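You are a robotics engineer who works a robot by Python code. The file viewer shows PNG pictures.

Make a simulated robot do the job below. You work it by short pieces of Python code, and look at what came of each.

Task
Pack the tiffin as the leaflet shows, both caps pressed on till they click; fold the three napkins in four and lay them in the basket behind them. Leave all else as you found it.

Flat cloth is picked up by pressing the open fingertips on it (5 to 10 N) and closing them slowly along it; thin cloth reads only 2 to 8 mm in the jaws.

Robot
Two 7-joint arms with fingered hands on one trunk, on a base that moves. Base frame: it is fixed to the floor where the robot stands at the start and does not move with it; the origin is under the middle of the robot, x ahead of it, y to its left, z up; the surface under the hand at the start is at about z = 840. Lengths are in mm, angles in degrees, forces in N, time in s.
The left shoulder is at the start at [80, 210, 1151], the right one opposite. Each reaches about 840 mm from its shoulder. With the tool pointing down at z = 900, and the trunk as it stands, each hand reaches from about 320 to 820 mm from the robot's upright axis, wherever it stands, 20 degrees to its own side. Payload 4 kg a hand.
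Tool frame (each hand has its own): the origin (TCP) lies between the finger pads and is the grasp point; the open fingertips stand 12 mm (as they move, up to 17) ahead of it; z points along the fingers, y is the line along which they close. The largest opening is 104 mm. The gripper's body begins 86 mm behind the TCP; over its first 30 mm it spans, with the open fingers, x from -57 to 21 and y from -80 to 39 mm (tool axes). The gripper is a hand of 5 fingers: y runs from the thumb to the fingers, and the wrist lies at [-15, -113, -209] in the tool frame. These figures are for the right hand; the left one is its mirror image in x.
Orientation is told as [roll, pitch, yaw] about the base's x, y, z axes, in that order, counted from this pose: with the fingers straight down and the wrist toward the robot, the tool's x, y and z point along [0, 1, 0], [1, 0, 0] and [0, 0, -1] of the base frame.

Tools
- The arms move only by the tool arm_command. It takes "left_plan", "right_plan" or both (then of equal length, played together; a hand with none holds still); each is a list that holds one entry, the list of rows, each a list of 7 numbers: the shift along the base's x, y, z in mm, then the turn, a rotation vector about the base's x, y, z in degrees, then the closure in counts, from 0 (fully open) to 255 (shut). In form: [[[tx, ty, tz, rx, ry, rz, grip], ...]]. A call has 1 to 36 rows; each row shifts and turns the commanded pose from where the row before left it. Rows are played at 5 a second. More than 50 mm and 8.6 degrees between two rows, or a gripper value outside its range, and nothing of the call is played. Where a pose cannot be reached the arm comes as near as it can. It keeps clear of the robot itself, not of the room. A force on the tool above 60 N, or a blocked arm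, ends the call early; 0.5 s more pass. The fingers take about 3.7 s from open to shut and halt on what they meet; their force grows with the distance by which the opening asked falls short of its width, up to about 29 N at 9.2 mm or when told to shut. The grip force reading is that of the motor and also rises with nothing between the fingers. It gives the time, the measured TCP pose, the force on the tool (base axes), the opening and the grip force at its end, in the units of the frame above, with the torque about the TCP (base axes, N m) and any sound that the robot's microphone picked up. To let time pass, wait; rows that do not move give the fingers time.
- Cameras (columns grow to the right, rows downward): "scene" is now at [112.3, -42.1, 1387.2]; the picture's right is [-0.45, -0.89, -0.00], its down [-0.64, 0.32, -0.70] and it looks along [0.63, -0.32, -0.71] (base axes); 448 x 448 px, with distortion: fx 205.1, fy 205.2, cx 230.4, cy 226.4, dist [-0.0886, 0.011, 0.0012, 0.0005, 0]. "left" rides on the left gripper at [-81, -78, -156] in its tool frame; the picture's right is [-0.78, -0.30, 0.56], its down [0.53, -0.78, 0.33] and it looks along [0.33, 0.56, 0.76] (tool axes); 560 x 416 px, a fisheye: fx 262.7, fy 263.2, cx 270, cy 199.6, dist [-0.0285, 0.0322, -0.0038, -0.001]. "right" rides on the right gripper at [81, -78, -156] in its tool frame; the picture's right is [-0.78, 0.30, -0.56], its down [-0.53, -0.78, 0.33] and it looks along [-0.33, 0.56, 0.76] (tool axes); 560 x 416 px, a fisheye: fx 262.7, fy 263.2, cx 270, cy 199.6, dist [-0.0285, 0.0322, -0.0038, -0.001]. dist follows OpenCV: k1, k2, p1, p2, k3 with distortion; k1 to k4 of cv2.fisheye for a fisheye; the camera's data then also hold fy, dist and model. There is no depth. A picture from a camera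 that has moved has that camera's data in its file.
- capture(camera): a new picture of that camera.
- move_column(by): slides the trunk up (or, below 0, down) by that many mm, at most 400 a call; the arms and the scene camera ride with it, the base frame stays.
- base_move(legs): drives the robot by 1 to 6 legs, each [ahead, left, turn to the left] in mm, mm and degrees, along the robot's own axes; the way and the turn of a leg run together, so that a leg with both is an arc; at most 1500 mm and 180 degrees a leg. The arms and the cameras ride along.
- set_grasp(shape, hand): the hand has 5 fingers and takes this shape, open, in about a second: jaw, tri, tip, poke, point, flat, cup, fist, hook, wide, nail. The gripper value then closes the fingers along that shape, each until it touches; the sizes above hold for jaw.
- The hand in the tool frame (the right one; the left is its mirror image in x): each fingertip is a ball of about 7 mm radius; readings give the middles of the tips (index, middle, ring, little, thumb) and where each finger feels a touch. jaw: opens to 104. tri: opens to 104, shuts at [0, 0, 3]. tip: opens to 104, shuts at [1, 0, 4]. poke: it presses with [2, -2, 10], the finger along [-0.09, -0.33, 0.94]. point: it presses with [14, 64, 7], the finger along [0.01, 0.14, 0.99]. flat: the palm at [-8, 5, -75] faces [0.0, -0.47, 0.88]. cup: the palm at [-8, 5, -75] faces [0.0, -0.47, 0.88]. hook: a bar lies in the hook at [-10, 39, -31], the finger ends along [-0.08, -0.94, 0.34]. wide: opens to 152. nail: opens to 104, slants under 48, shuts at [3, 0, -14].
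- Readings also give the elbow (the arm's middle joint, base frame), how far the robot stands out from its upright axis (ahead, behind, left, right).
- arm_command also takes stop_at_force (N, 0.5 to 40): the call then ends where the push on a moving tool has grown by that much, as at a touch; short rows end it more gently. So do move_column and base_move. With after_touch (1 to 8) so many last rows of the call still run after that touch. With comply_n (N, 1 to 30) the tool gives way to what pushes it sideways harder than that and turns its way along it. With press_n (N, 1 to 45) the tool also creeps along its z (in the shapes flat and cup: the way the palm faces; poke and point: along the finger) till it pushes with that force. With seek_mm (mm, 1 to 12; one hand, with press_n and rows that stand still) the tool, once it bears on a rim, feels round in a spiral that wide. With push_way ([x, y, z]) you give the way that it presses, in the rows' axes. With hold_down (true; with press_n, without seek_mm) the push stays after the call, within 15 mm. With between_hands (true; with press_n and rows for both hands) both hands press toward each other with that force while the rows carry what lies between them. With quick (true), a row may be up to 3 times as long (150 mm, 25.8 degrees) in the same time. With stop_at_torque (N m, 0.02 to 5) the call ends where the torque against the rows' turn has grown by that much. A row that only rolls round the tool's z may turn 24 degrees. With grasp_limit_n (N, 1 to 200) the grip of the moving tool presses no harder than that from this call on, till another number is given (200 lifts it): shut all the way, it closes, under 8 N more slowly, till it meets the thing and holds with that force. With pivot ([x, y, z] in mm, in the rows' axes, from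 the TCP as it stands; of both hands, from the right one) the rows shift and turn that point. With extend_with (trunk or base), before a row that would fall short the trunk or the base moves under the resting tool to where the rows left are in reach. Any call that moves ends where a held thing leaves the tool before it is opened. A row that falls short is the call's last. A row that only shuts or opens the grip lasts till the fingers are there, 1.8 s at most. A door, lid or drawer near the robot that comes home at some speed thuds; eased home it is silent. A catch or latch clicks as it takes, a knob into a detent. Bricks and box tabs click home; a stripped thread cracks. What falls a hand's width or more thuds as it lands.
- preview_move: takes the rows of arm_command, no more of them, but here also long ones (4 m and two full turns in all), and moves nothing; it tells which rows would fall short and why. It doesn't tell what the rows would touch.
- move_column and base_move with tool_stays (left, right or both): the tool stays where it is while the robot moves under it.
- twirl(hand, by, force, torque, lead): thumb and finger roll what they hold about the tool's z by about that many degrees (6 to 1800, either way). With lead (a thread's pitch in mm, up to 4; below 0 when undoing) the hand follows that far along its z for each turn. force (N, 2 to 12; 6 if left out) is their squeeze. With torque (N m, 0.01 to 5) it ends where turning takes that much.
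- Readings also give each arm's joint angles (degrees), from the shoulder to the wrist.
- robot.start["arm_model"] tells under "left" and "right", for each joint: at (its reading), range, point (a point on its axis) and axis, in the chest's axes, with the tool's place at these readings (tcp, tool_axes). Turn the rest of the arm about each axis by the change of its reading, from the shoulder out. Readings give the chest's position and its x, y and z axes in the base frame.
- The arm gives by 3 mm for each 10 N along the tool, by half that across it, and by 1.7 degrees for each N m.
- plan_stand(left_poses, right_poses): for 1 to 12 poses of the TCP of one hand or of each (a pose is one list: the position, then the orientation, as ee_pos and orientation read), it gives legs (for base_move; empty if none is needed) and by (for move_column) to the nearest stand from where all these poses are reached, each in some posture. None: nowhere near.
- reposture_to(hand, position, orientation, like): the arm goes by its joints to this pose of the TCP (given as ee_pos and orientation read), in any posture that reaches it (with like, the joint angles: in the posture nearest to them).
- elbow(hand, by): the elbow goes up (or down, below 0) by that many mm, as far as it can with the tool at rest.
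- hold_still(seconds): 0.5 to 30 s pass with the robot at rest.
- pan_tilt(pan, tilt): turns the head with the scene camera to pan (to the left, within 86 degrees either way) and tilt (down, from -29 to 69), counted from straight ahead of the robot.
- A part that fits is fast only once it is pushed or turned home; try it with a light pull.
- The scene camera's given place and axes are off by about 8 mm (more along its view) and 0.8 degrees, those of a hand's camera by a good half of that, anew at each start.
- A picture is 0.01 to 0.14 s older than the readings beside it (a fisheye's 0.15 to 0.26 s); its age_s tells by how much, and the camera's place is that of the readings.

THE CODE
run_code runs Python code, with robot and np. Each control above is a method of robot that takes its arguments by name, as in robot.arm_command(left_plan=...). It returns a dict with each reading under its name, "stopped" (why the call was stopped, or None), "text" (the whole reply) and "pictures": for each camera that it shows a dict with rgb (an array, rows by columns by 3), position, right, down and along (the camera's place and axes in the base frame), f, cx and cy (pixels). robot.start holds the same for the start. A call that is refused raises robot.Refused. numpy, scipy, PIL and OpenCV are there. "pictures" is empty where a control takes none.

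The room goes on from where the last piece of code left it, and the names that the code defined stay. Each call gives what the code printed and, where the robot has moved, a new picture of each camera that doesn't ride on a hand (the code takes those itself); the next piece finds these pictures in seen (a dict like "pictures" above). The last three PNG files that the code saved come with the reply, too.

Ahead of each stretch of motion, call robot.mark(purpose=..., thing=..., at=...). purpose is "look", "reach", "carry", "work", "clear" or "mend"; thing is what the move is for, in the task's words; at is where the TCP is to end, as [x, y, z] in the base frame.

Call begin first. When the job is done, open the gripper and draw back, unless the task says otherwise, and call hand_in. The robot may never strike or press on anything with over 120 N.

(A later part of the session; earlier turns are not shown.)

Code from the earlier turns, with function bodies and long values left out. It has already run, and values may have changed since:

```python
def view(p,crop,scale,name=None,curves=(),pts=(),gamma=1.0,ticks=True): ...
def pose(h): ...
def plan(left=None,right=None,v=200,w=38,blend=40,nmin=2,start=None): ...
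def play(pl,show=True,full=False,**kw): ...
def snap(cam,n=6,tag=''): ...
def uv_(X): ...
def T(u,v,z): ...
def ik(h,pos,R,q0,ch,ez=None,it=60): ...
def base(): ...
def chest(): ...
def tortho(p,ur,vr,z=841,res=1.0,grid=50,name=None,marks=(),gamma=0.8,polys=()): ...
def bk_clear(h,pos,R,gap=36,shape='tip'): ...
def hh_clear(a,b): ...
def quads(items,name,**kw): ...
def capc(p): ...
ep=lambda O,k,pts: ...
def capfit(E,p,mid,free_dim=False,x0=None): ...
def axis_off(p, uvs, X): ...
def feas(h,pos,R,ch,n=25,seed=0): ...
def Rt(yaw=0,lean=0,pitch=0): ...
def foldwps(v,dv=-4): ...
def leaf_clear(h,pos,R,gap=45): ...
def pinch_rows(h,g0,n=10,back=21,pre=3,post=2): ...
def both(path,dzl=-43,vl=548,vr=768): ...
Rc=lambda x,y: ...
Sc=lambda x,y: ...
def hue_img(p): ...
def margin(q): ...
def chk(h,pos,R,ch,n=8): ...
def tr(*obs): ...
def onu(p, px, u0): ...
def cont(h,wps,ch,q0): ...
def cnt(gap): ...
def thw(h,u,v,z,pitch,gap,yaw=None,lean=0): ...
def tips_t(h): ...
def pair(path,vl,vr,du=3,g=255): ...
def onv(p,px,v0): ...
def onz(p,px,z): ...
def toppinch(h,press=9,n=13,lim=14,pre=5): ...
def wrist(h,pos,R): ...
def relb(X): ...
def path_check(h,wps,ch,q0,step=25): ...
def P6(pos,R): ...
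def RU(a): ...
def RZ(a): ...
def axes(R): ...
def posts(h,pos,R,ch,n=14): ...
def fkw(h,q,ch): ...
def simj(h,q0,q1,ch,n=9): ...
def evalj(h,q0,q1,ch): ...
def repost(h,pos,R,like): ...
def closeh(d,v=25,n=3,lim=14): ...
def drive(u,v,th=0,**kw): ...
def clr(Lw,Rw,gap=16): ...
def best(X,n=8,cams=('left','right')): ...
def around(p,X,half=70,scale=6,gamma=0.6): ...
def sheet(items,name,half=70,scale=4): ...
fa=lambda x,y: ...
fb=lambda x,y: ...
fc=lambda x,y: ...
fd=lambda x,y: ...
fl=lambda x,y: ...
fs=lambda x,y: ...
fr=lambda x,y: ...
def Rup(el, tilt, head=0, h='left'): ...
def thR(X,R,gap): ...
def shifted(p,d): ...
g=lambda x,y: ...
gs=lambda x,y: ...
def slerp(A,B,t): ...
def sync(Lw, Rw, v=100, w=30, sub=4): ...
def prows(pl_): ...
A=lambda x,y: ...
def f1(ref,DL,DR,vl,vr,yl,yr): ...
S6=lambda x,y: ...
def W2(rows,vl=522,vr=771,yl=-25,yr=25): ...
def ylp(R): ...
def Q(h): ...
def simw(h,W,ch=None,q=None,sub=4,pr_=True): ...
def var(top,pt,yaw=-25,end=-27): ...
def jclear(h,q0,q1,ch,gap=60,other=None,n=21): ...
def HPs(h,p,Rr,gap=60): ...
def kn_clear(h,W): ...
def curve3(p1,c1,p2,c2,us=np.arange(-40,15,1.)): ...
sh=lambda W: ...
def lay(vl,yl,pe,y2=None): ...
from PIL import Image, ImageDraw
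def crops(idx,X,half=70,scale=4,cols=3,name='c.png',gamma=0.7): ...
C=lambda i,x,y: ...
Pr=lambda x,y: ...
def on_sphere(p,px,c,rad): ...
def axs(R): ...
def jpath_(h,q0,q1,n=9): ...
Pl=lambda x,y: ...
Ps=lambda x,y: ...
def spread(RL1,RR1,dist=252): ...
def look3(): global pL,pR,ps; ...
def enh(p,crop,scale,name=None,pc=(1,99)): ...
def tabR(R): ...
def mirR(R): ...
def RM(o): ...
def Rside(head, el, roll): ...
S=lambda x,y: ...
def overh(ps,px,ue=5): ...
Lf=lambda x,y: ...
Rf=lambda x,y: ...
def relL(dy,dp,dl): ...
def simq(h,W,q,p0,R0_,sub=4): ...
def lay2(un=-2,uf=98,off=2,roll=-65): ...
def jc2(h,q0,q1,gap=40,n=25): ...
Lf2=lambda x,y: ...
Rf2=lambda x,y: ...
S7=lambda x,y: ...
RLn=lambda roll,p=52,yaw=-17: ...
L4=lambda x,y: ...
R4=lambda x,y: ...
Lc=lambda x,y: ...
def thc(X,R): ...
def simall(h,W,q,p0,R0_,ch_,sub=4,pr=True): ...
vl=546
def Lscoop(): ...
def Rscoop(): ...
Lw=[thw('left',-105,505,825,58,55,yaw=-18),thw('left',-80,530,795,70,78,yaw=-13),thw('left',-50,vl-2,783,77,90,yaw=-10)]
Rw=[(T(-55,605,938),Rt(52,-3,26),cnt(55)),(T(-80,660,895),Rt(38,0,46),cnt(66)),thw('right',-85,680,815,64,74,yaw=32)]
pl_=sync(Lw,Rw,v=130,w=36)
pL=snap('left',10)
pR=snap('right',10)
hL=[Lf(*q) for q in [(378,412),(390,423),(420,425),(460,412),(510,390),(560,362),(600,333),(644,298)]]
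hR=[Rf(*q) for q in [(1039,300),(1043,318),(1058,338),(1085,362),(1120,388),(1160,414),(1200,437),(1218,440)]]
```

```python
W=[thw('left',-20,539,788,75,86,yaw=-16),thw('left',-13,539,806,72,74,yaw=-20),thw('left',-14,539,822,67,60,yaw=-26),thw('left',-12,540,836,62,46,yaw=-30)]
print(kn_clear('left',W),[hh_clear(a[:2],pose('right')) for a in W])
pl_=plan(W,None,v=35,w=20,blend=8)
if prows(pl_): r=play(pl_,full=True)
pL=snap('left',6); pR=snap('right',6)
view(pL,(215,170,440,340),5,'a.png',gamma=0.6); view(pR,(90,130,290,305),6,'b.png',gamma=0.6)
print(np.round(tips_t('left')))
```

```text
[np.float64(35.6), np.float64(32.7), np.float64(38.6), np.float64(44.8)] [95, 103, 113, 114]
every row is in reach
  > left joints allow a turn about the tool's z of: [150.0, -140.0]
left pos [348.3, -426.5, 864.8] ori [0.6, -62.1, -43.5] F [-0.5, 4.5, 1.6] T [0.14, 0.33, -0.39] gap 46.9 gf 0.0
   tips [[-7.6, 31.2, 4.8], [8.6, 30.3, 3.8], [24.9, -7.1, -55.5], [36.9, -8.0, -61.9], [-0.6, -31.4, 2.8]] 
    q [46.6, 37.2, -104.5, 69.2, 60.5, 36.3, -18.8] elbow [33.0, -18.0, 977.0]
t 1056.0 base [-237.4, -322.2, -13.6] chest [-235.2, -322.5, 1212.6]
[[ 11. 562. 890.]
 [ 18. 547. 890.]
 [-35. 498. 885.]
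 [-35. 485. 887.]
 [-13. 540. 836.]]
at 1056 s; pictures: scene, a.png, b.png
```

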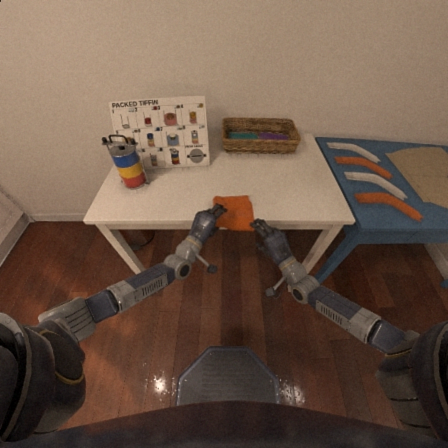

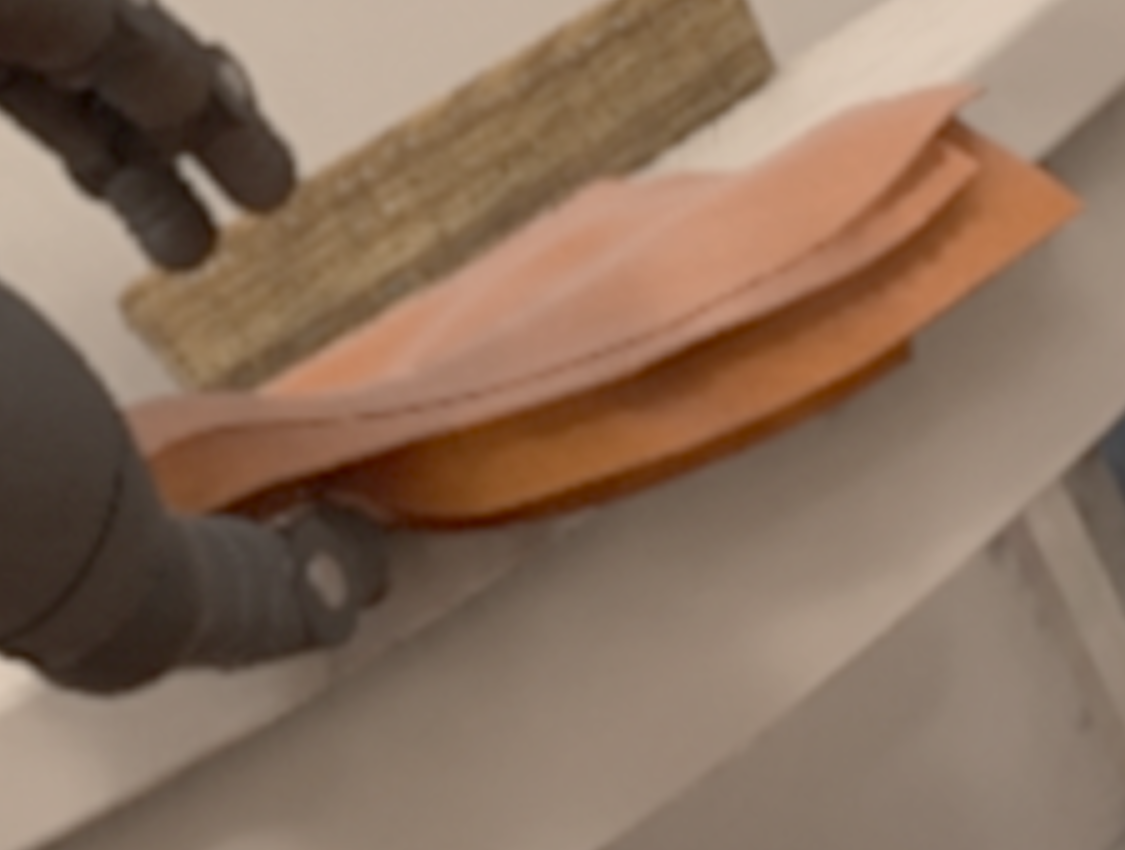

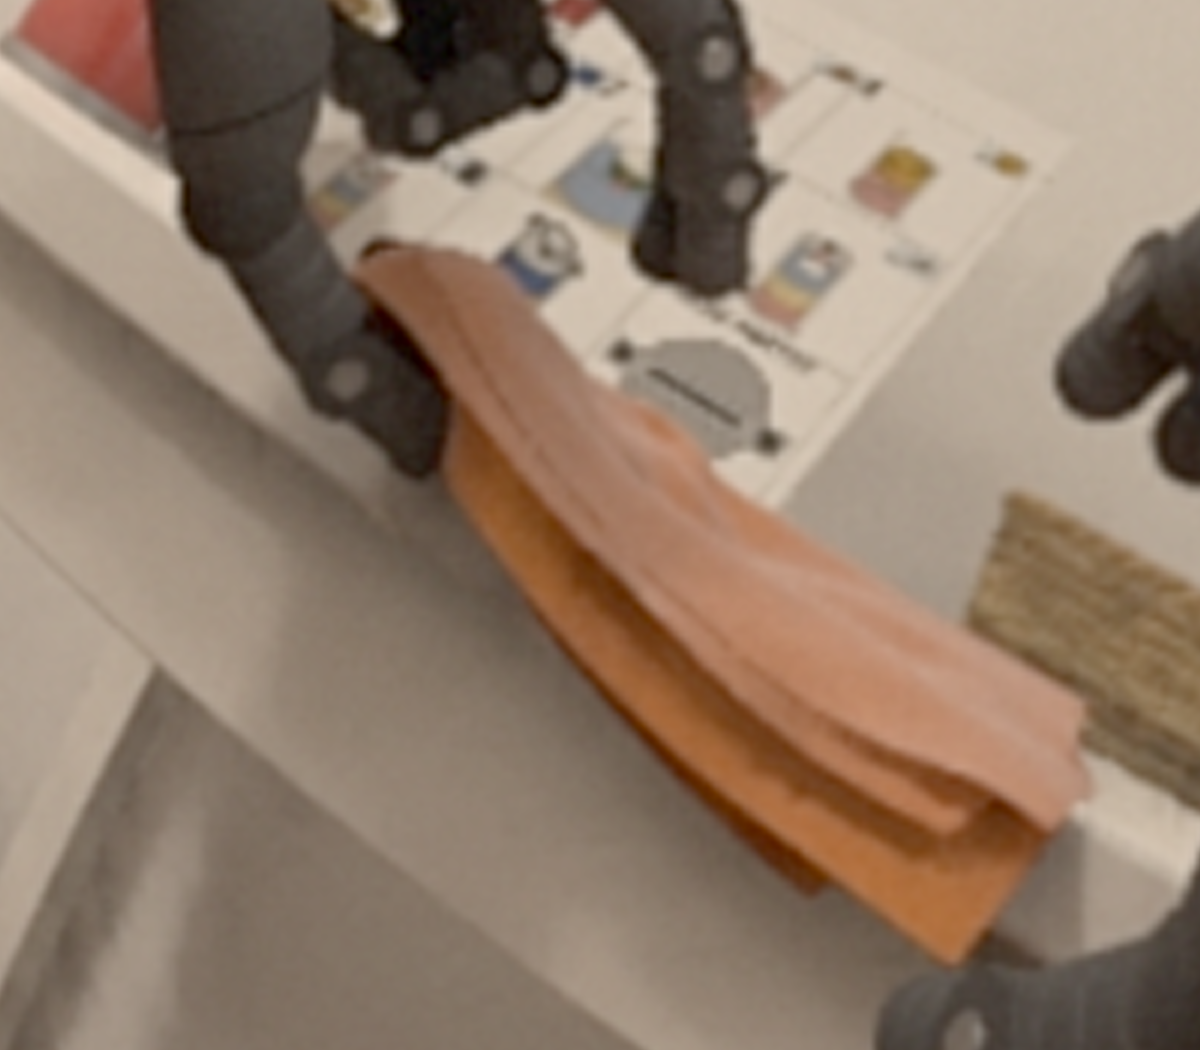

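```python
r=closeh({'left':[thw('left',-13,540,845,60,30,yaw=-31),(T(-6,545,858),Rt(-32,0,58),255)]})
pL=snap('left',6); pR=snap('right',6)
view(pL,(215,170,440,340),5,'a.png',gamma=0.6); view(pR,(90,130,290,305),6,'b.png',gamma=0.6)
print(np.round(tips_t('left')))
```

```text
> left joints allow a turn about the tool's z of: [270.0, -130.0]
left pos [345.3, -425.2, 858.9] ori [-0.3, -58.4, -45.3] F [-0.2, 4.3, 2.7] T [0.29, 0.47, -0.29] gap 0.0 gf 13.6
    left_mean force [-0.2, 4.27, 2.67]
   tips [[-9.4, 4.3, 4.4], [6.4, 4.0, 6.1], [24.9, -7.1, -59.9], [36.2, -8.1, -66.0], [-0.8, -12.1, 4.8]] 
    q [47.9, 39.9, -106.3, 70.9, 60.9, 31.8, -16.4] elbow [40.0, -8.0, 986.0]
t 1059.3 base [-237.4, -322.2, -13.6] chest [-235.1, -322.4, 1212.6]
[[ -5. 556. 860.]
 [  4. 544. 859.]
 [-38. 495. 884.]
 [-37. 482. 886.]
 [ -8. 545. 846.]]
at 1059 s; pictures: scene, a.png, b.png
```

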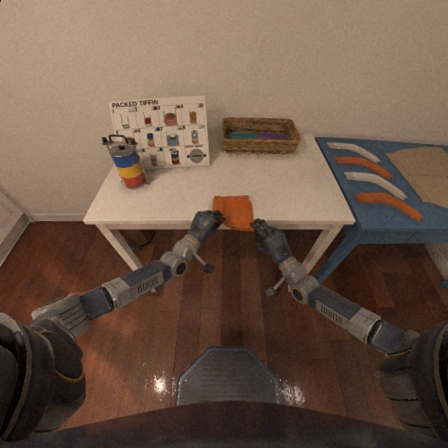

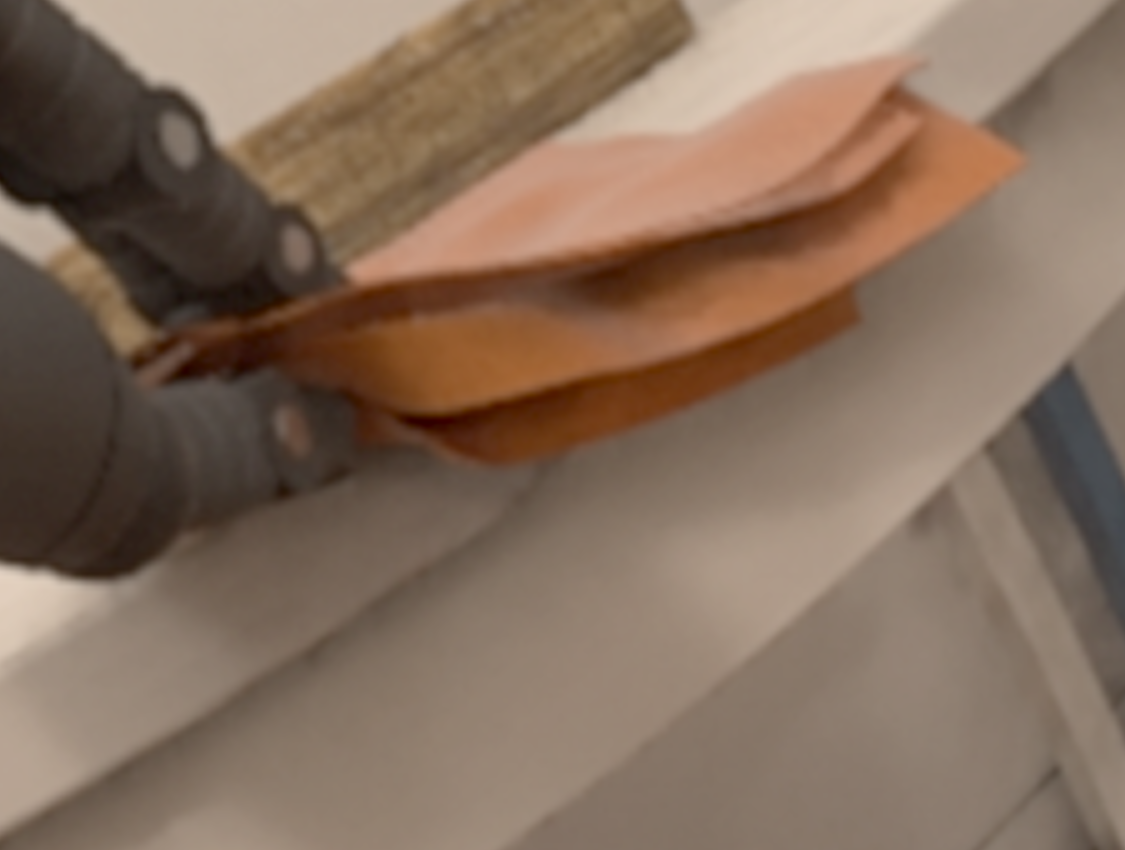

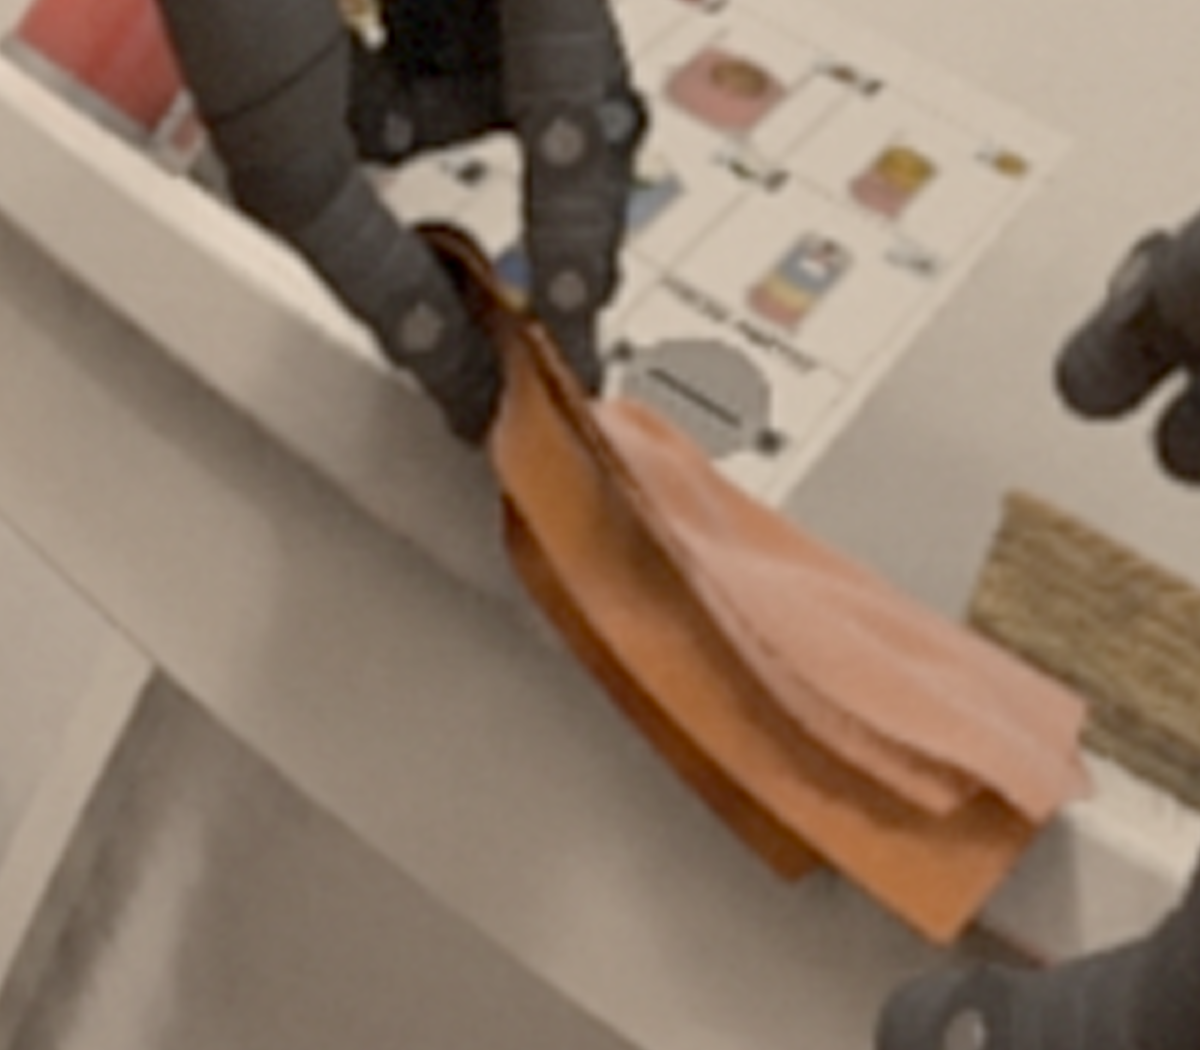

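```python
La_=lambda x,y:(215+x/5,170+y/5); Rb_=lambda x,y:(90+x/6,130+y/6)
print('bot corner',tr((pL,La_(858,320)),(pR,Rb_(792,882))),'3rd',tr((pL,La_(1027,160)),(pR,Rb_(945,942))),'top',tr((pL,La_(925,62)),(pR,Rb_(1050,828))))
for x in curve3(pL,[La_(*q) for q in [(400,420),(450,452),(495,463),(580,445),(680,408),(780,358),(858,320)]],pR,[Rb_(*q) for q in [(503,490),(508,545),(540,605),(600,680),(690,780),(792,882)]]): print('bot',x)
for x in curve3(pL,[La_(*q) for q in [(300,365),(370,402),(430,415),(540,392),(660,360),(780,312),(900,248),(1027,160)]],pR,[Rb_(*q) for q in [(507,350),(495,440),(510,490),(570,580),(660,690),(760,790),(860,875),(945,942)]]): print('3rd',x)
for x in curve3(pL,[La_(*q) for q in [(240,320),(350,285),(500,268),(650,230),(780,185),(860,115),(925,62)]],pR,[Rb_(*q) for q in [(470,240),(540,330),(620,460),(700,580),(790,700),(880,755),(970,785),(1050,828)]]): print('top',x)
view(pL,(250,220,340,280),13,'a.png',gamma=0.5);
```

```text
bot corner (array([  1.1, 638.4, 805.7]), [array([-0.7, -1.4]), array([-0.9,  1. ])]) 3rd (array([-25.7, 668.7, 815.6]), [array([-0.8, -1.6]), array([-1.1,  1.3])]) top (array([-10.1, 672.1, 837.4]), [array([-0.8, -1.5]), array([-1. ,  1.3])])
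bot (array([ -6., 558., 838.]), np.float64(2.8))
bot (array([ -4., 562., 830.]), np.float64(0.3))
bot (array([  5., 570., 823.]), np.float64(0.0))
bot (array([ 37., 593., 808.]), np.float64(0.0))
bot (array([ 64., 625., 795.]), np.float64(0.8))
bot (array([ 25., 633., 802.]), np.float64(1.7))
bot (array([  0., 638., 806.]), np.float64(3.0))
3rd (array([-12., 549., 855.]), np.float64(0.1))
3rd (array([-12., 555., 845.]), np.float64(0.6))
3rd (array([-11., 561., 838.]), np.float64(0.3))
3rd (array([ -7., 578., 831.]), np.float64(0.1))
3rd (array([ 32., 614., 814.]), np.float64(0.0))
3rd (array([ -0., 625., 816.]), np.float64(2.9))
3rd (array([-31., 633., 821.]), np.float64(4.1))
3rd (array([-59., 641., 826.]), np.float64(2.6))
top (array([ -6., 546., 865.]), np.float64(0.0))
top (array([-16., 560., 861.]), np.float64(0.3))
top (array([-11., 583., 851.]), np.float64(0.4))
top (array([ 62., 640., 831.]), np.float64(0.1))
top (array([-23., 624., 837.]), np.float64(0.0))
top (array([-54., 623., 844.]), np.float64(0.0))
top (array([-28., 658., 839.]), np.float64(0.1))
at 1059 s; pictures: a.png
```

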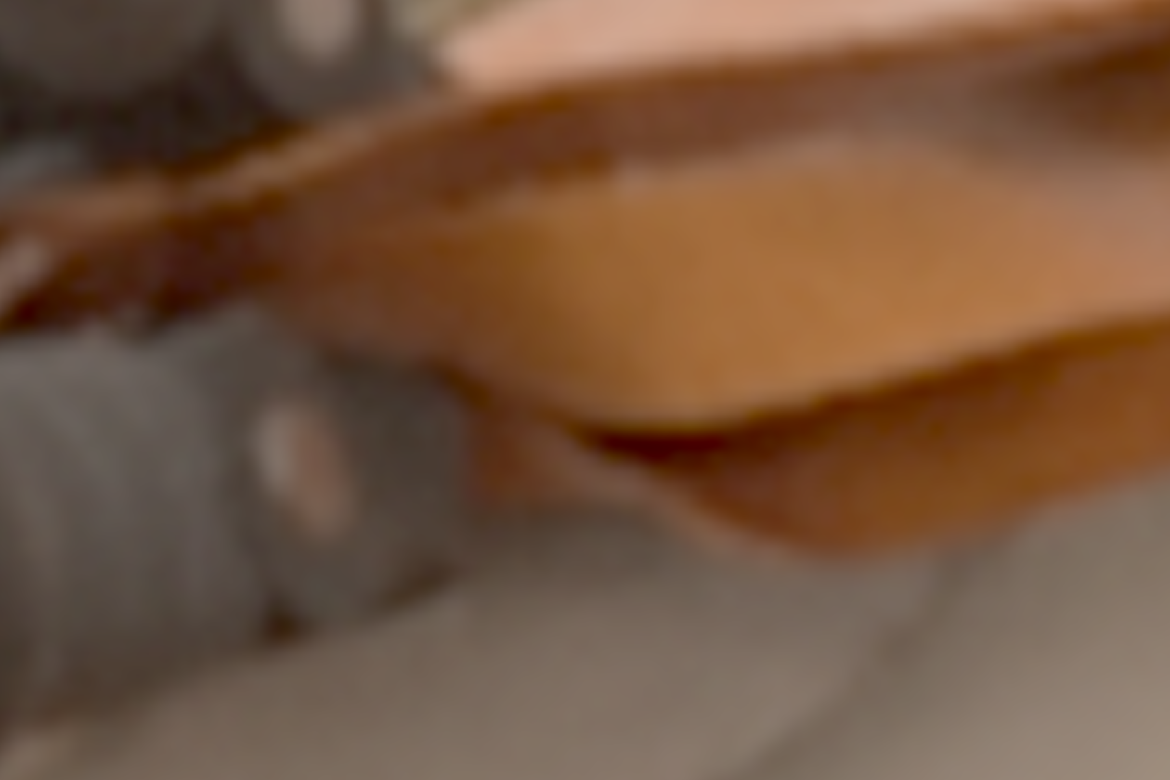

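```python
print([onu(pL,La_(*q),-2).tolist() for q in [(495,463),(580,445),(680,408),(780,358),(858,320)]])
print([onu(pR,Rb_(*q),-2).tolist() for q in [(508,545),(540,605),(600,680),(690,780),(792,882)]])
def hhc(Rp,g):
    X,r1=HPs('left',*pose('left'),4)[:2]; Y,r2=HPs('right',Rp[0],Rp[1],g)[:2]
    return round(float((np.linalg.norm(X[:,None]-Y[None],axis=2)-r1[:,None]-r2[None]).min()))
for yaw in(8,14,20,26):
  for v in(605,618):
    w=thw('right',13,v,794,84,90,yaw=yaw); print(yaw,v,kn_clear('right',[w]),hh_clear(pose('left'),w[:2]),hhc(w,90))
```

```text
[[-2.0, 567.8, 824.5], [-2.0, 581.1, 818.7], [-2.0, 599.0, 813.4], [-2.0, 619.4, 809.2], [-2.0, 636.6, 805.2]]
[[-2.0, 562.7, 828.7], [-2.0, 574.4, 823.1], [-2.0, 591.7, 818.3], [-2.0, 615.1, 812.7], [-2.0, 639.4, 807.7]]
8 605 [np.float64(21.8)] 35 43
8 618 [np.float64(21.9)] 48 55
14 605 [np.float64(19.0)] 35 46
14 618 [np.float64(19.2)] 48 58
20 605 [np.float64(16.5)] 35 48
20 618 [np.float64(16.6)] 48 60
26 605 [np.float64(13.1)] 35 48
26 618 [np.float64(13.3)] 48 60
at 1059 s; pictures: none, as the robot has not moved
```

```python
W=[thw('right',-45,642,790,78,86,yaw=24),thw('right',-5,623,788,84,90,yaw=19),thw('right',14,622,793,85,90,yaw=18),thw('right',12,622,803.5,85,86,yaw=18),thw('right',2,623,807,83,78,yaw=20),thw('right',-5,624,813,78,68,yaw=23),thw('right',-11,626,822,71,58,yaw=27),thw('right',-13,628,833,64,48,yaw=31)]
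print(kn_clear('right',W),[hh_clear(pose('left'),w[:2]) for w in W]); _=simw('right',W)
p1=plan(None,W[:3],v=70,w=28,blend=10)
if prows(p1):
    r=play(p1,show=False)
    p2=plan(None,W[3:],v=28,w=18,blend=3); print(len(p2['right']))
    if prows(p2): r=play(p2,full=True)
pL=snap('left',6); pR=snap('right',6)
view(pL,(215,130,470,340),4.5,'a.png',gamma=0.6); view(pR,(100,150,330,340),5,'b.png',gamma=0.6)
print(np.round(tips_t('right')))
```

```text
[np.float64(60.7), np.float64(29.5), np.float64(16.3), np.float64(24.4), np.float64(29.4), np.float64(32.9), np.float64(37.8), np.float64(43.5)] [77, 54, 53, 53, 52, 50, 49, 47]
right [-38. 639. 841.] [ 46.  25. -99.  52.  41.  63.  -9.] err 0.0 margin 48.0
right [ -3. 622. 841.] [ 15.  28. -80.  33.  52.  76. -11.] err 0.0 margin 31.0
right [ 16. 621. 846.] [  9.  31. -76.  28.  56.  78.  -9.] err 0.0 margin 26.0
right [ 13. 622. 855.] [ 13.  30. -78.  32.  54.  76. -11.] err 0.0 margin 30.0
right [  5. 622. 854.] [ 20.  28. -82.  39.  50.  71. -11.] err 0.0 margin 37.0
right [  0. 622. 855.] [ 31.  28. -88.  48.  47.  61. -10.] err 0.0 margin 46.0
right [ -3. 622. 858.] [ 43.  29. -95.  58.  44.  48.  -9.] err 0.0 margin 52.0
right [ -3. 622. 863.] [  49.   34. -100.   66.   44.   36.   -7.] err 0.0 margin 47.0
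every row is in reach
12
every row is in reach
  > right joints allow a turn about the tool's z of: [130.0, -150.0]
right pos [328.7, -500.9, 862.8] ori [-0.2, -63.8, 17.4] F [0.7, 3.2, -0.9] T [-0.24, -0.17, 0.02] gap 48.0 gf 0.0
   tips [[8.0, 32.2, 4.1], [-8.9, 31.0, 4.3], [-24.8, -6.3, -56.4], [-36.7, -8.1, -61.6], [-0.3, -30.7, 3.4]] 
    q [49.8, 33.2, -100.4, 67.2, 44.7, 35.8, -8.0] elbow [-150.0, -702.0, 964.0]
t 1065.0 base [-237.4, -322.2, -13.6] chest [-234.8, -322.2, 1213.0]
[[  8. 607. 890.]
 [ 16. 621. 889.]
 [-37. 671. 882.]
 [-36. 684. 883.]
 [-13. 628. 834.]]
at 1065 s; pictures: scene, a.png, b.png
```

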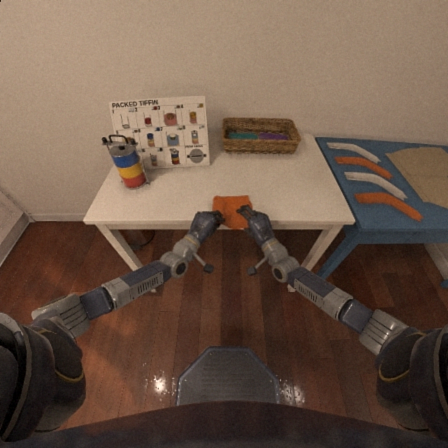

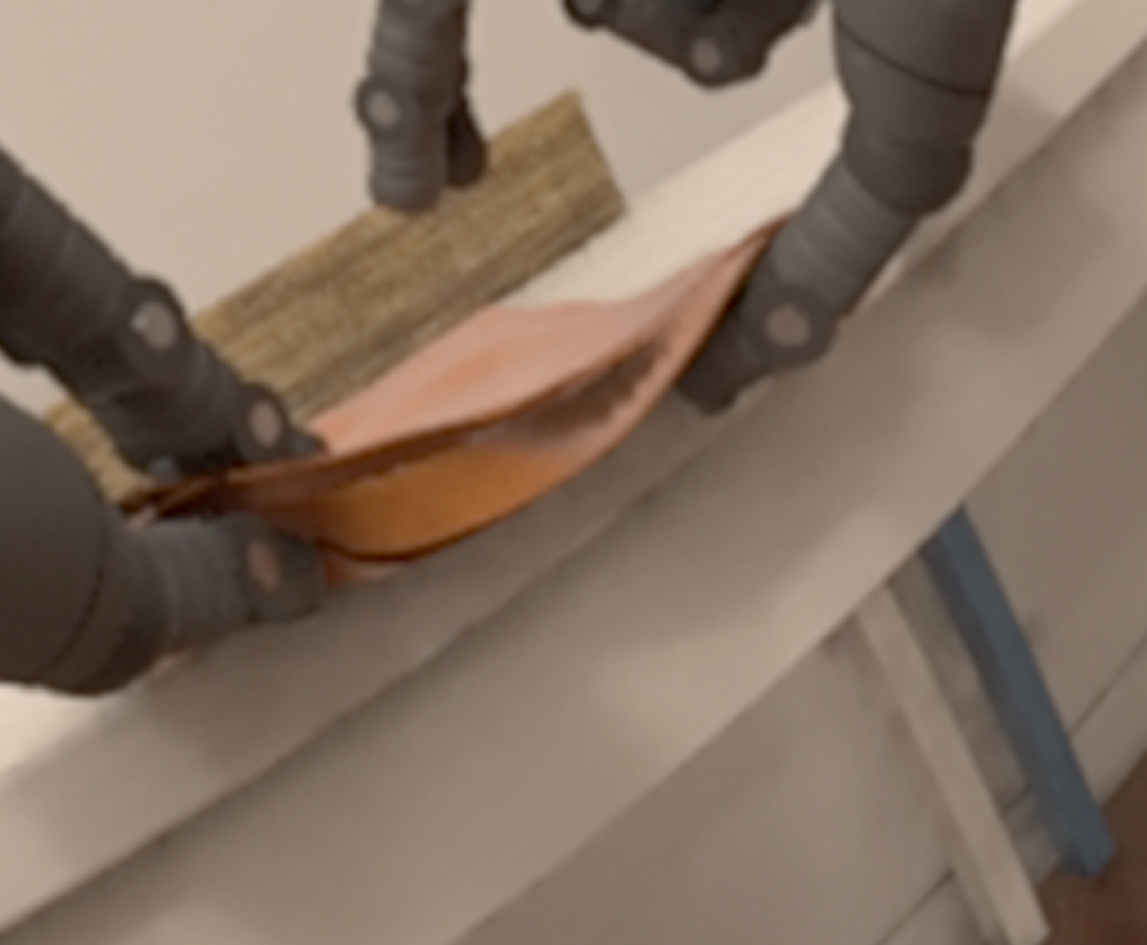

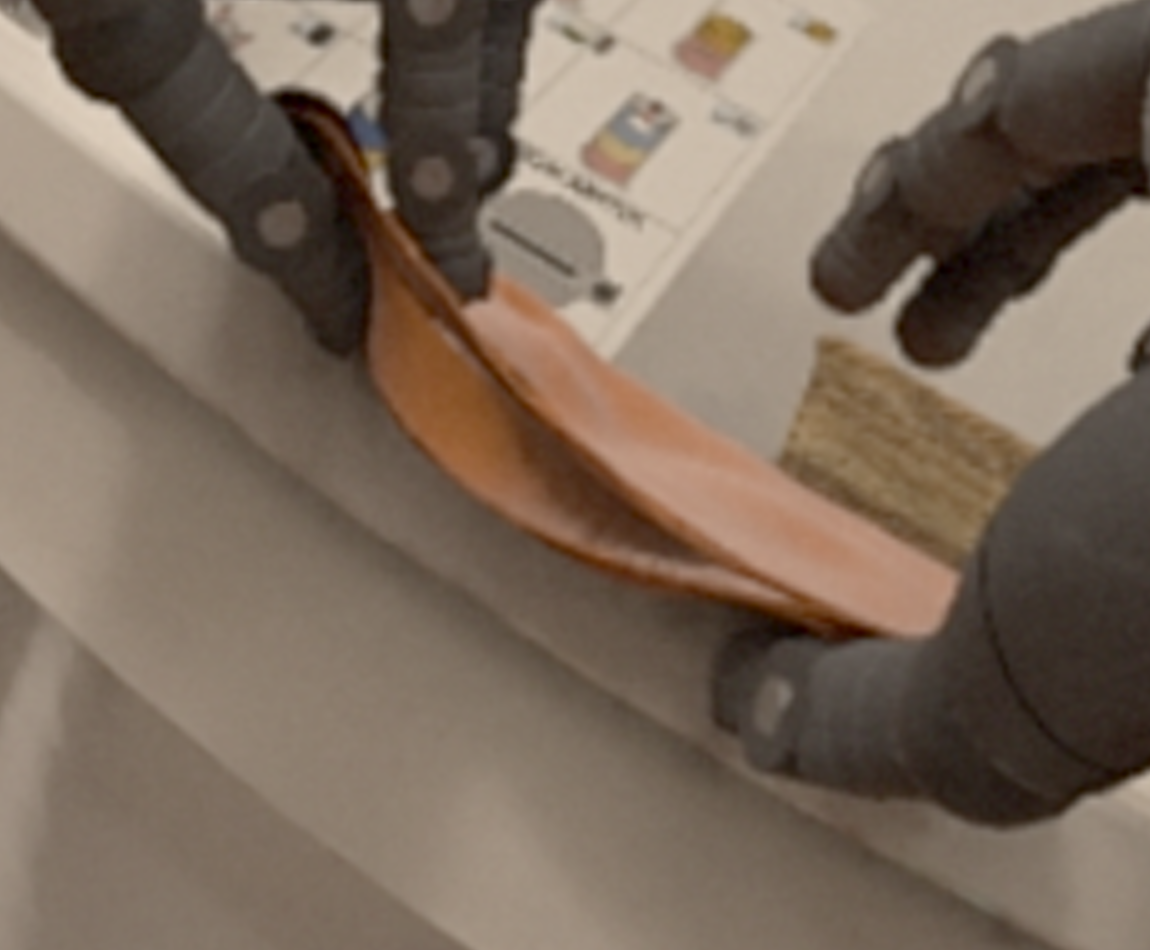

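```python
W=[thw('right',-10,631,845,60,38,yaw=32),thw('right',-1,633,851,58,26,yaw=32),(T(3,633,860),Rt(32,0,57),255)]
print(kn_clear('right',W))
r=closeh({'right':W})
pL=snap('left',6); pR=snap('right',6); ps=snap('scene',8)
Image.fromarray(np.hstack([view(pL,(215,130,430,320),4,gamma=0.6),view(pR,(100,150,315,340),4,gamma=0.6)])).save('b.png')
tortho(ps,(-70,200),(440,780),z=848,res=0.4,name='a.png');
print(np.round(tips_t('right')))
```

```text
[np.float64(50.4), np.float64(50.5), np.float64(41.1)]
  > right joints allow a turn about the tool's z of: [330.0, -270.0]
right pos [333.5, -511.8, 860.8] ori [-0.4, -57.2, 19.2] F [0.7, 2.8, 0.6] T [0.0, 0.03, -0.01] gap 0.0 gf 14.2
    right_mean force [0.53, 2.77, 0.58]
   tips [[8.9, 3.9, 3.9], [-8.8, 5.4, 4.5], [-25.1, -7.0, -58.5], [-36.7, -8.1, -64.0], [-0.1, -9.4, 3.7]] 
    q [51.5, 37.0, -100.8, 70.9, 46.0, 26.0, -6.4] elbow [-148.0, -719.0, 976.0]
t 1068.3 base [-237.4, -322.2, -13.6] chest [-234.8, -322.3, 1213.0]
[[  3. 622. 862.]
 [ 14. 636. 863.]
 [-28. 682. 887.]
 [-26. 694. 889.]
 [  2. 633. 851.]]
at 1068 s; pictures: scene, b.png, a.png
```

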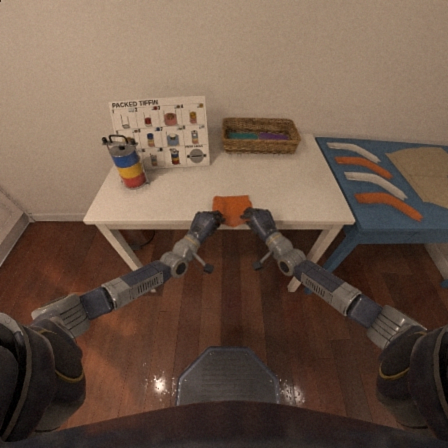

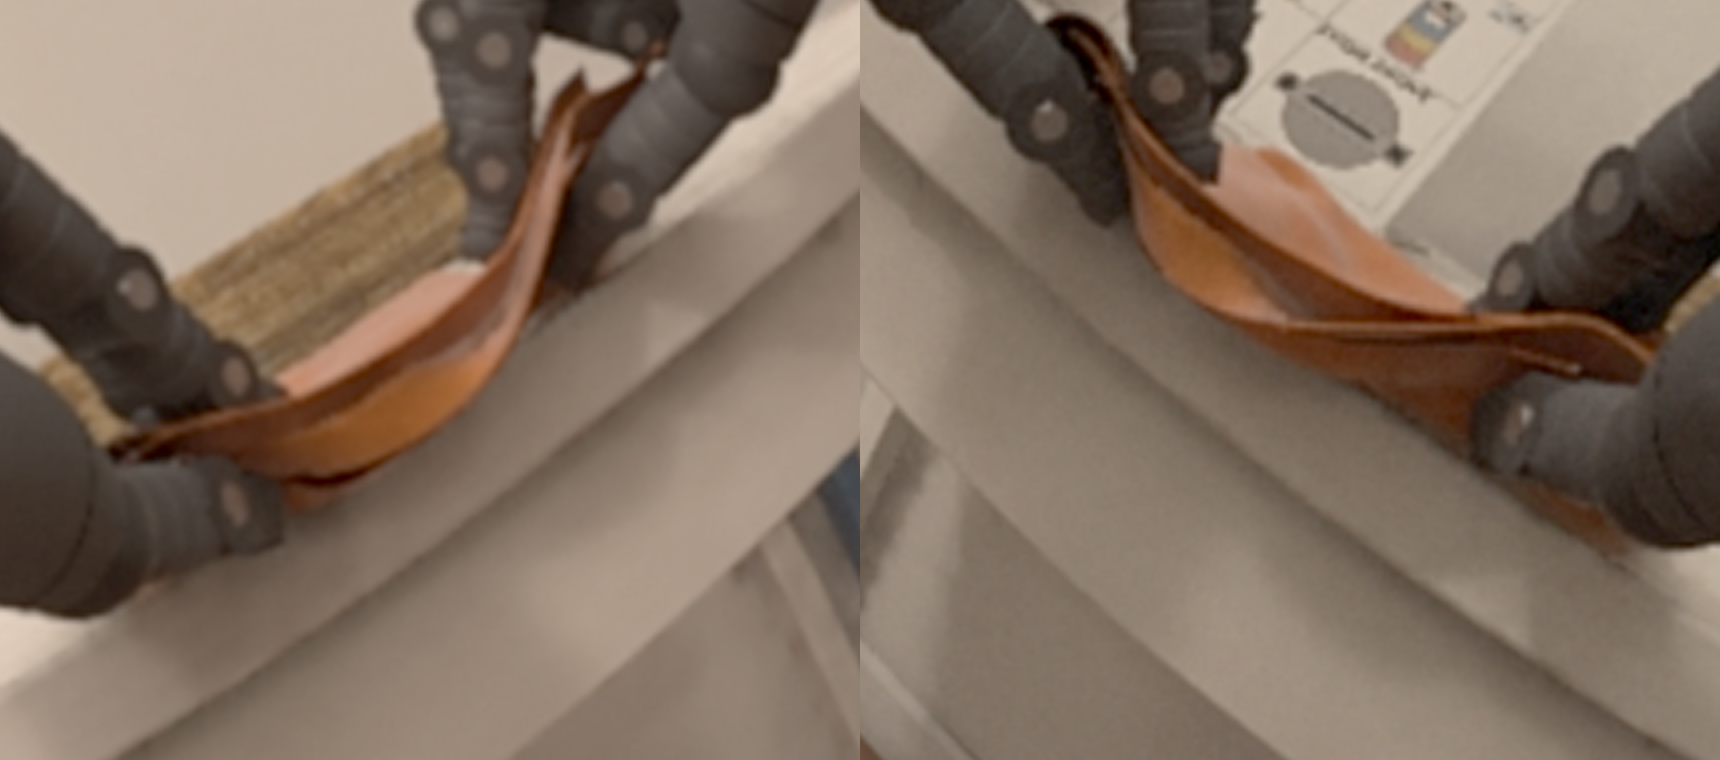

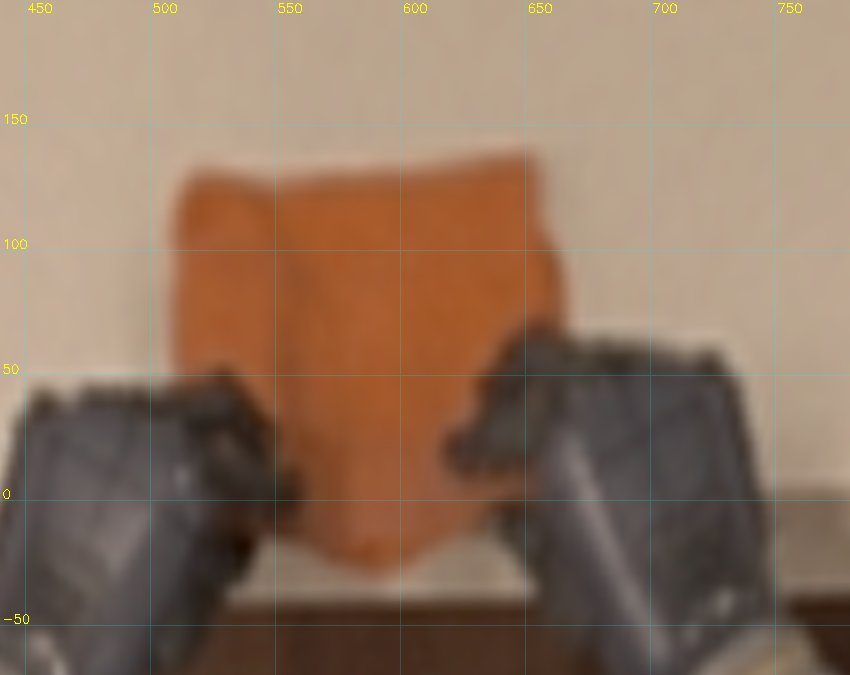

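```python
Lw=[(T(8,547,905),Rt(-33,0,55),255),(T(42,562,985),Rt(-35,0,50),255),(T(90,595,1085),Rt(-37,0,47),255)]
Rw=[(T(15,635,906),Rt(33,0,55),255),(T(45,650,985),Rt(35,0,50),255),(T(90,683,1085),Rt(37,0,47),255)]
ch=chest(); _=simw('left',Lw);_=simw('right',Rw)
pl_=sync(Lw,Rw,v=110,w=30)
if prows(pl_):
    robot.mark(purpose='carry',thing='folded orange napkin into the basket',at=[float(x) for x in T(522,814,902)])
    r=play(pl_,full=True)
ps=snap('scene',8); pL=snap('left',5); pR=snap('right',5)
view(ps,(170,110,320,250),6.5,'a.png',gamma=0.8)
Image.fromarray(np.hstack([view(pL,(0,0,560,416),1.5,gamma=0.7),view(pR,(0,0,560,416),1.5,gamma=0.7)])).save('b.png')
```

```text
left [  8. 547. 905.] [ 49.  41. -98.  79.  67.  17. -24.] err 0.0 margin 49.0
left [ 42. 562. 985.] [ 30.  32. -55.  84.  56. -18. -30.] err 0.0 margin 63.0
left [  90.  595. 1085.] [ 15.  50. -42.  77.  46. -31. -11.] err 0.0 margin 70.0
right [ 15. 635. 906.] [ 52.  41. -97.  78.  49.  15.  -7.] err 0.0 margin 50.0
right [ 45. 650. 985.] [ 49.  53. -88.  84.  55.  -1.  -2.] err 0.0 margin 58.0
right [  90.  683. 1085.] [  44.   91. -105.   79.   73.    9.   20.] err 0.0 margin 33.0
every row is in reach
  > left joints allow a turn about the tool's z of: [150.0, -200.0]
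  > right joints allow a turn about the tool's z of: [0.0, -20.0]
left pos [426.4, -496.8, 1084.4] ori [-0.3, -46.5, -50.2] F [-0.1, 4.6, 2.1] T [0.06, 0.33, -0.38] gap 0.0 gf 13.9
   tips [[-11.0, 0.3, 5.0], [6.4, 4.0, 6.1], [25.1, -3.9, -64.6], [36.7, -6.2, -70.5], [-0.8, -12.1, 4.8]] 
    q [16.3, 50.0, -44.0, 78.3, 45.8, -30.9, -9.2] elbow [108.0, -111.0, 1010.0]
right pos [405.2, -581.6, 1084.4] ori [0.1, -47.1, 23.5] F [0.4, 3.3, -2.0] T [0.0, -0.41, 0.0] gap 0.0 gf 13.6
   tips [[9.5, 4.3, 5.2], [-8.8, 5.4, 4.5], [-24.5, -4.6, -64.7], [-37.0, -5.9, -69.3], [-0.1, -9.4, 3.7]] 
    q [45.3, 89.0, -102.9, 80.0, 73.9, 7.4, 16.9] elbow [-69.0, -811.0, 1212.9]
t 1072.4 base [-237.4, -322.2, -13.6] chest [-233.9, -323.3, 1213.7]
at 1073 s; pictures: scene, a.png, b.png
```

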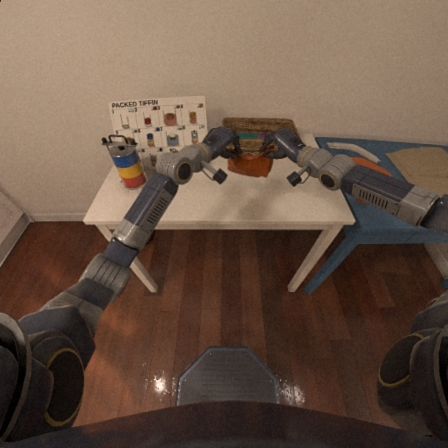

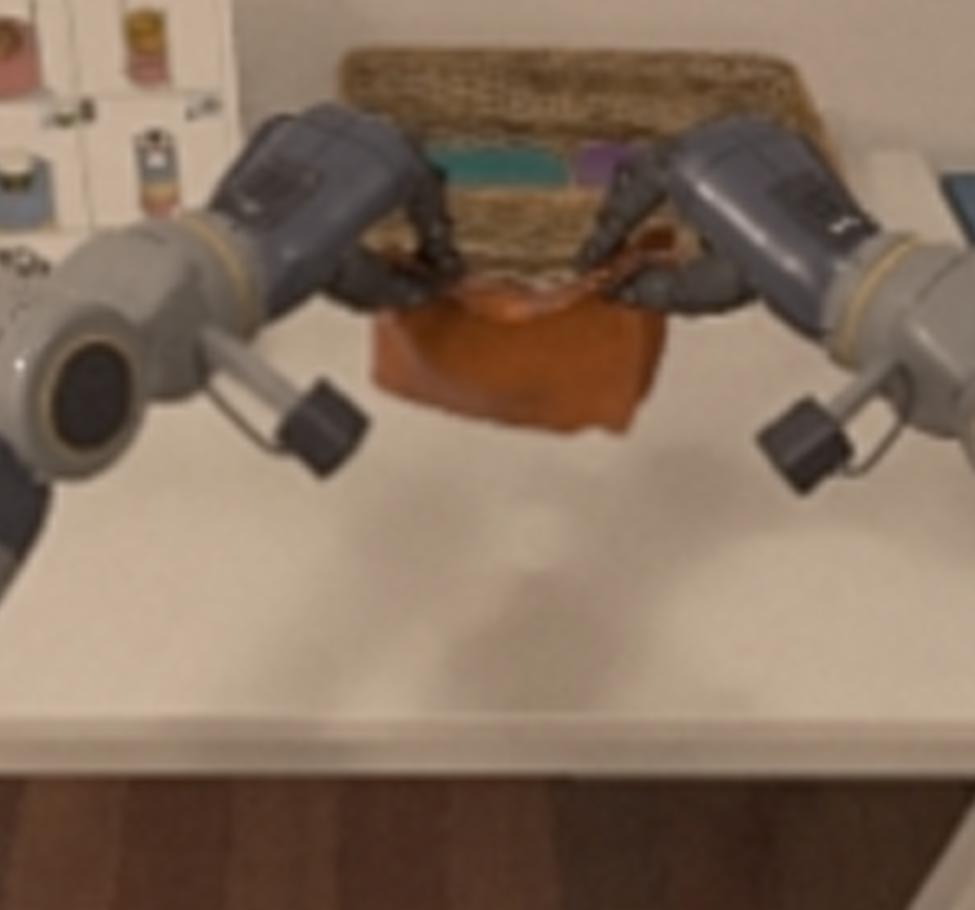

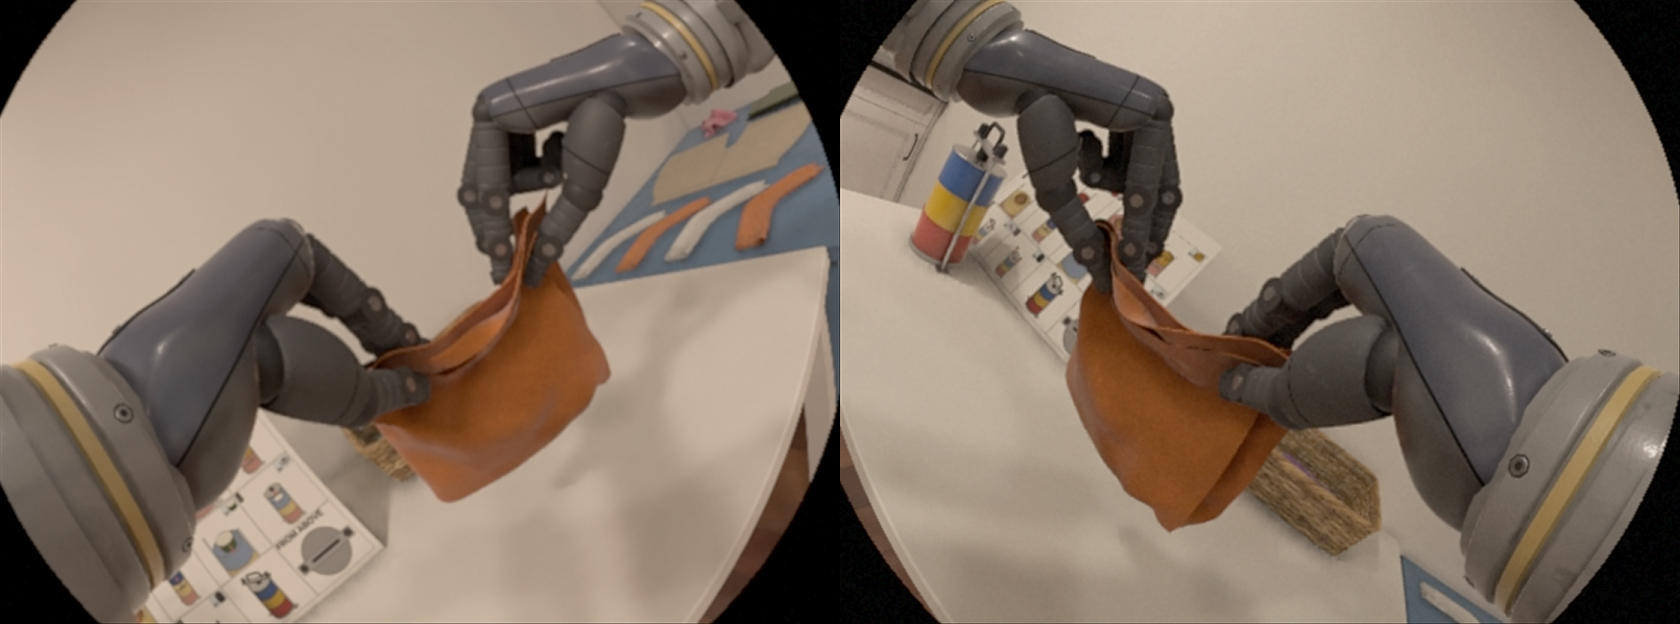

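```python
S65=lambda x,y:(170+x/6.5,110+y/6.5)
print('BL',tr((pL,Lf(446,502)),(pR,Rf(1066,378)),(ps,S65(376,385))))
print('BR',tr((pL,Lf(608,380)),(pR,Rf(1172,531)),(ps,S65(626,434))))
d=T(-170,755,0)-np.r_[base()[:2],0]; c0=chest(); ch_=(c0[0]+d,c0[1])
rows=[(575,1050,47),(598,1010,46),(594,990,43),(570,958,31),(545,922,20),(522,902,14)]
Lb=[(T(u,770,z),Rt(-38,0,p),255) for u,z,p in rows]; Rb=[(T(u+4,858,z),Rt(38,0,p),255) for u,z,p in rows]
simall('left',Lb,Q('left'),pose('left')[0]+d,pose('left')[1],ch_); simall('right',Rb,Q('right'),pose('right')[0]+d,pose('right')[1],ch_)
print([(bk_clear('left',a[0],a[1],4),bk_clear('right',b[0],b[1],4),leaf_clear('left',a[0],a[1]),hh_clear(a[:2],b[:2])) for a,b in zip(Lb,Rb)])
print(np.round(uv_(pose('left')[0]+d)))
```

```text
BL (array([142.2, 569.8, 971.3]), [array([ 0.2, -0.2]), array([ 1.4, -1.1]), array([-0.1,  0.6])])
BR (array([107.5, 710.2, 968.1]), [array([-1.8, -1.6]), array([-0.9,  0.9]), array([-0. ,  0.4])])
   left [ 575.  770. 1050.] [ 13.  58. -49.  57.  75. -20. -35.] err 0.0 m 55.0
   left [ 598.  770. 1010.] [  7.  58. -43.  45.  93. -20. -59.] err 0.0 m 43.0
   left [594. 770. 990.] [  8.  58. -45.  44.  90. -20. -55.] err 0.0 m 42.0
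   left [570. 770. 958.] [ 11.  61. -57.  48.  70. -25. -24.] err 0.0 m 46.0
   left [545. 770. 922.] [ 10.  62. -61.  48.  61. -34. -13.] err 0.0 m 46.0
   left [522. 770. 902.] [ 10.  62. -64.  51.  57. -39.  -7.] err 0.0 m 49.0
   right [ 579.  858. 1050.] [  30.   93. -121.   57.   67.   24.   39.] err 0.0 m 26.0
   right [ 602.  858. 1010.] [  24.   88. -126.   45.   64.   29.   46.] err 0.0 m 21.0
   right [598. 858. 990.] [  23.   88. -129.   44.   63.   28.   47.] err 0.0 m 18.0
   right [574. 858. 958.] [  20.   94. -139.   49.   60.   22.   59.] err 0.0 m 8.0
   right [549. 858. 922.] [  17.   96. -145.   51.   45.   18.   79.] err 0.0 m 2.0
   right [526. 858. 902.] [  16.   97. -145.   54.   29.   15.   95.] err 0.0 m 2.0
[(136, 121, 124, 50), (101, 85, 110, 49), (91, 69, 111, 47), (87, 49, 127, 39), (59, 33, 144, 32), (35, 27, 156, 29)]
[ 516.  771. 1084.]
at 1073 s; pictures: none, as the robot has not moved
```

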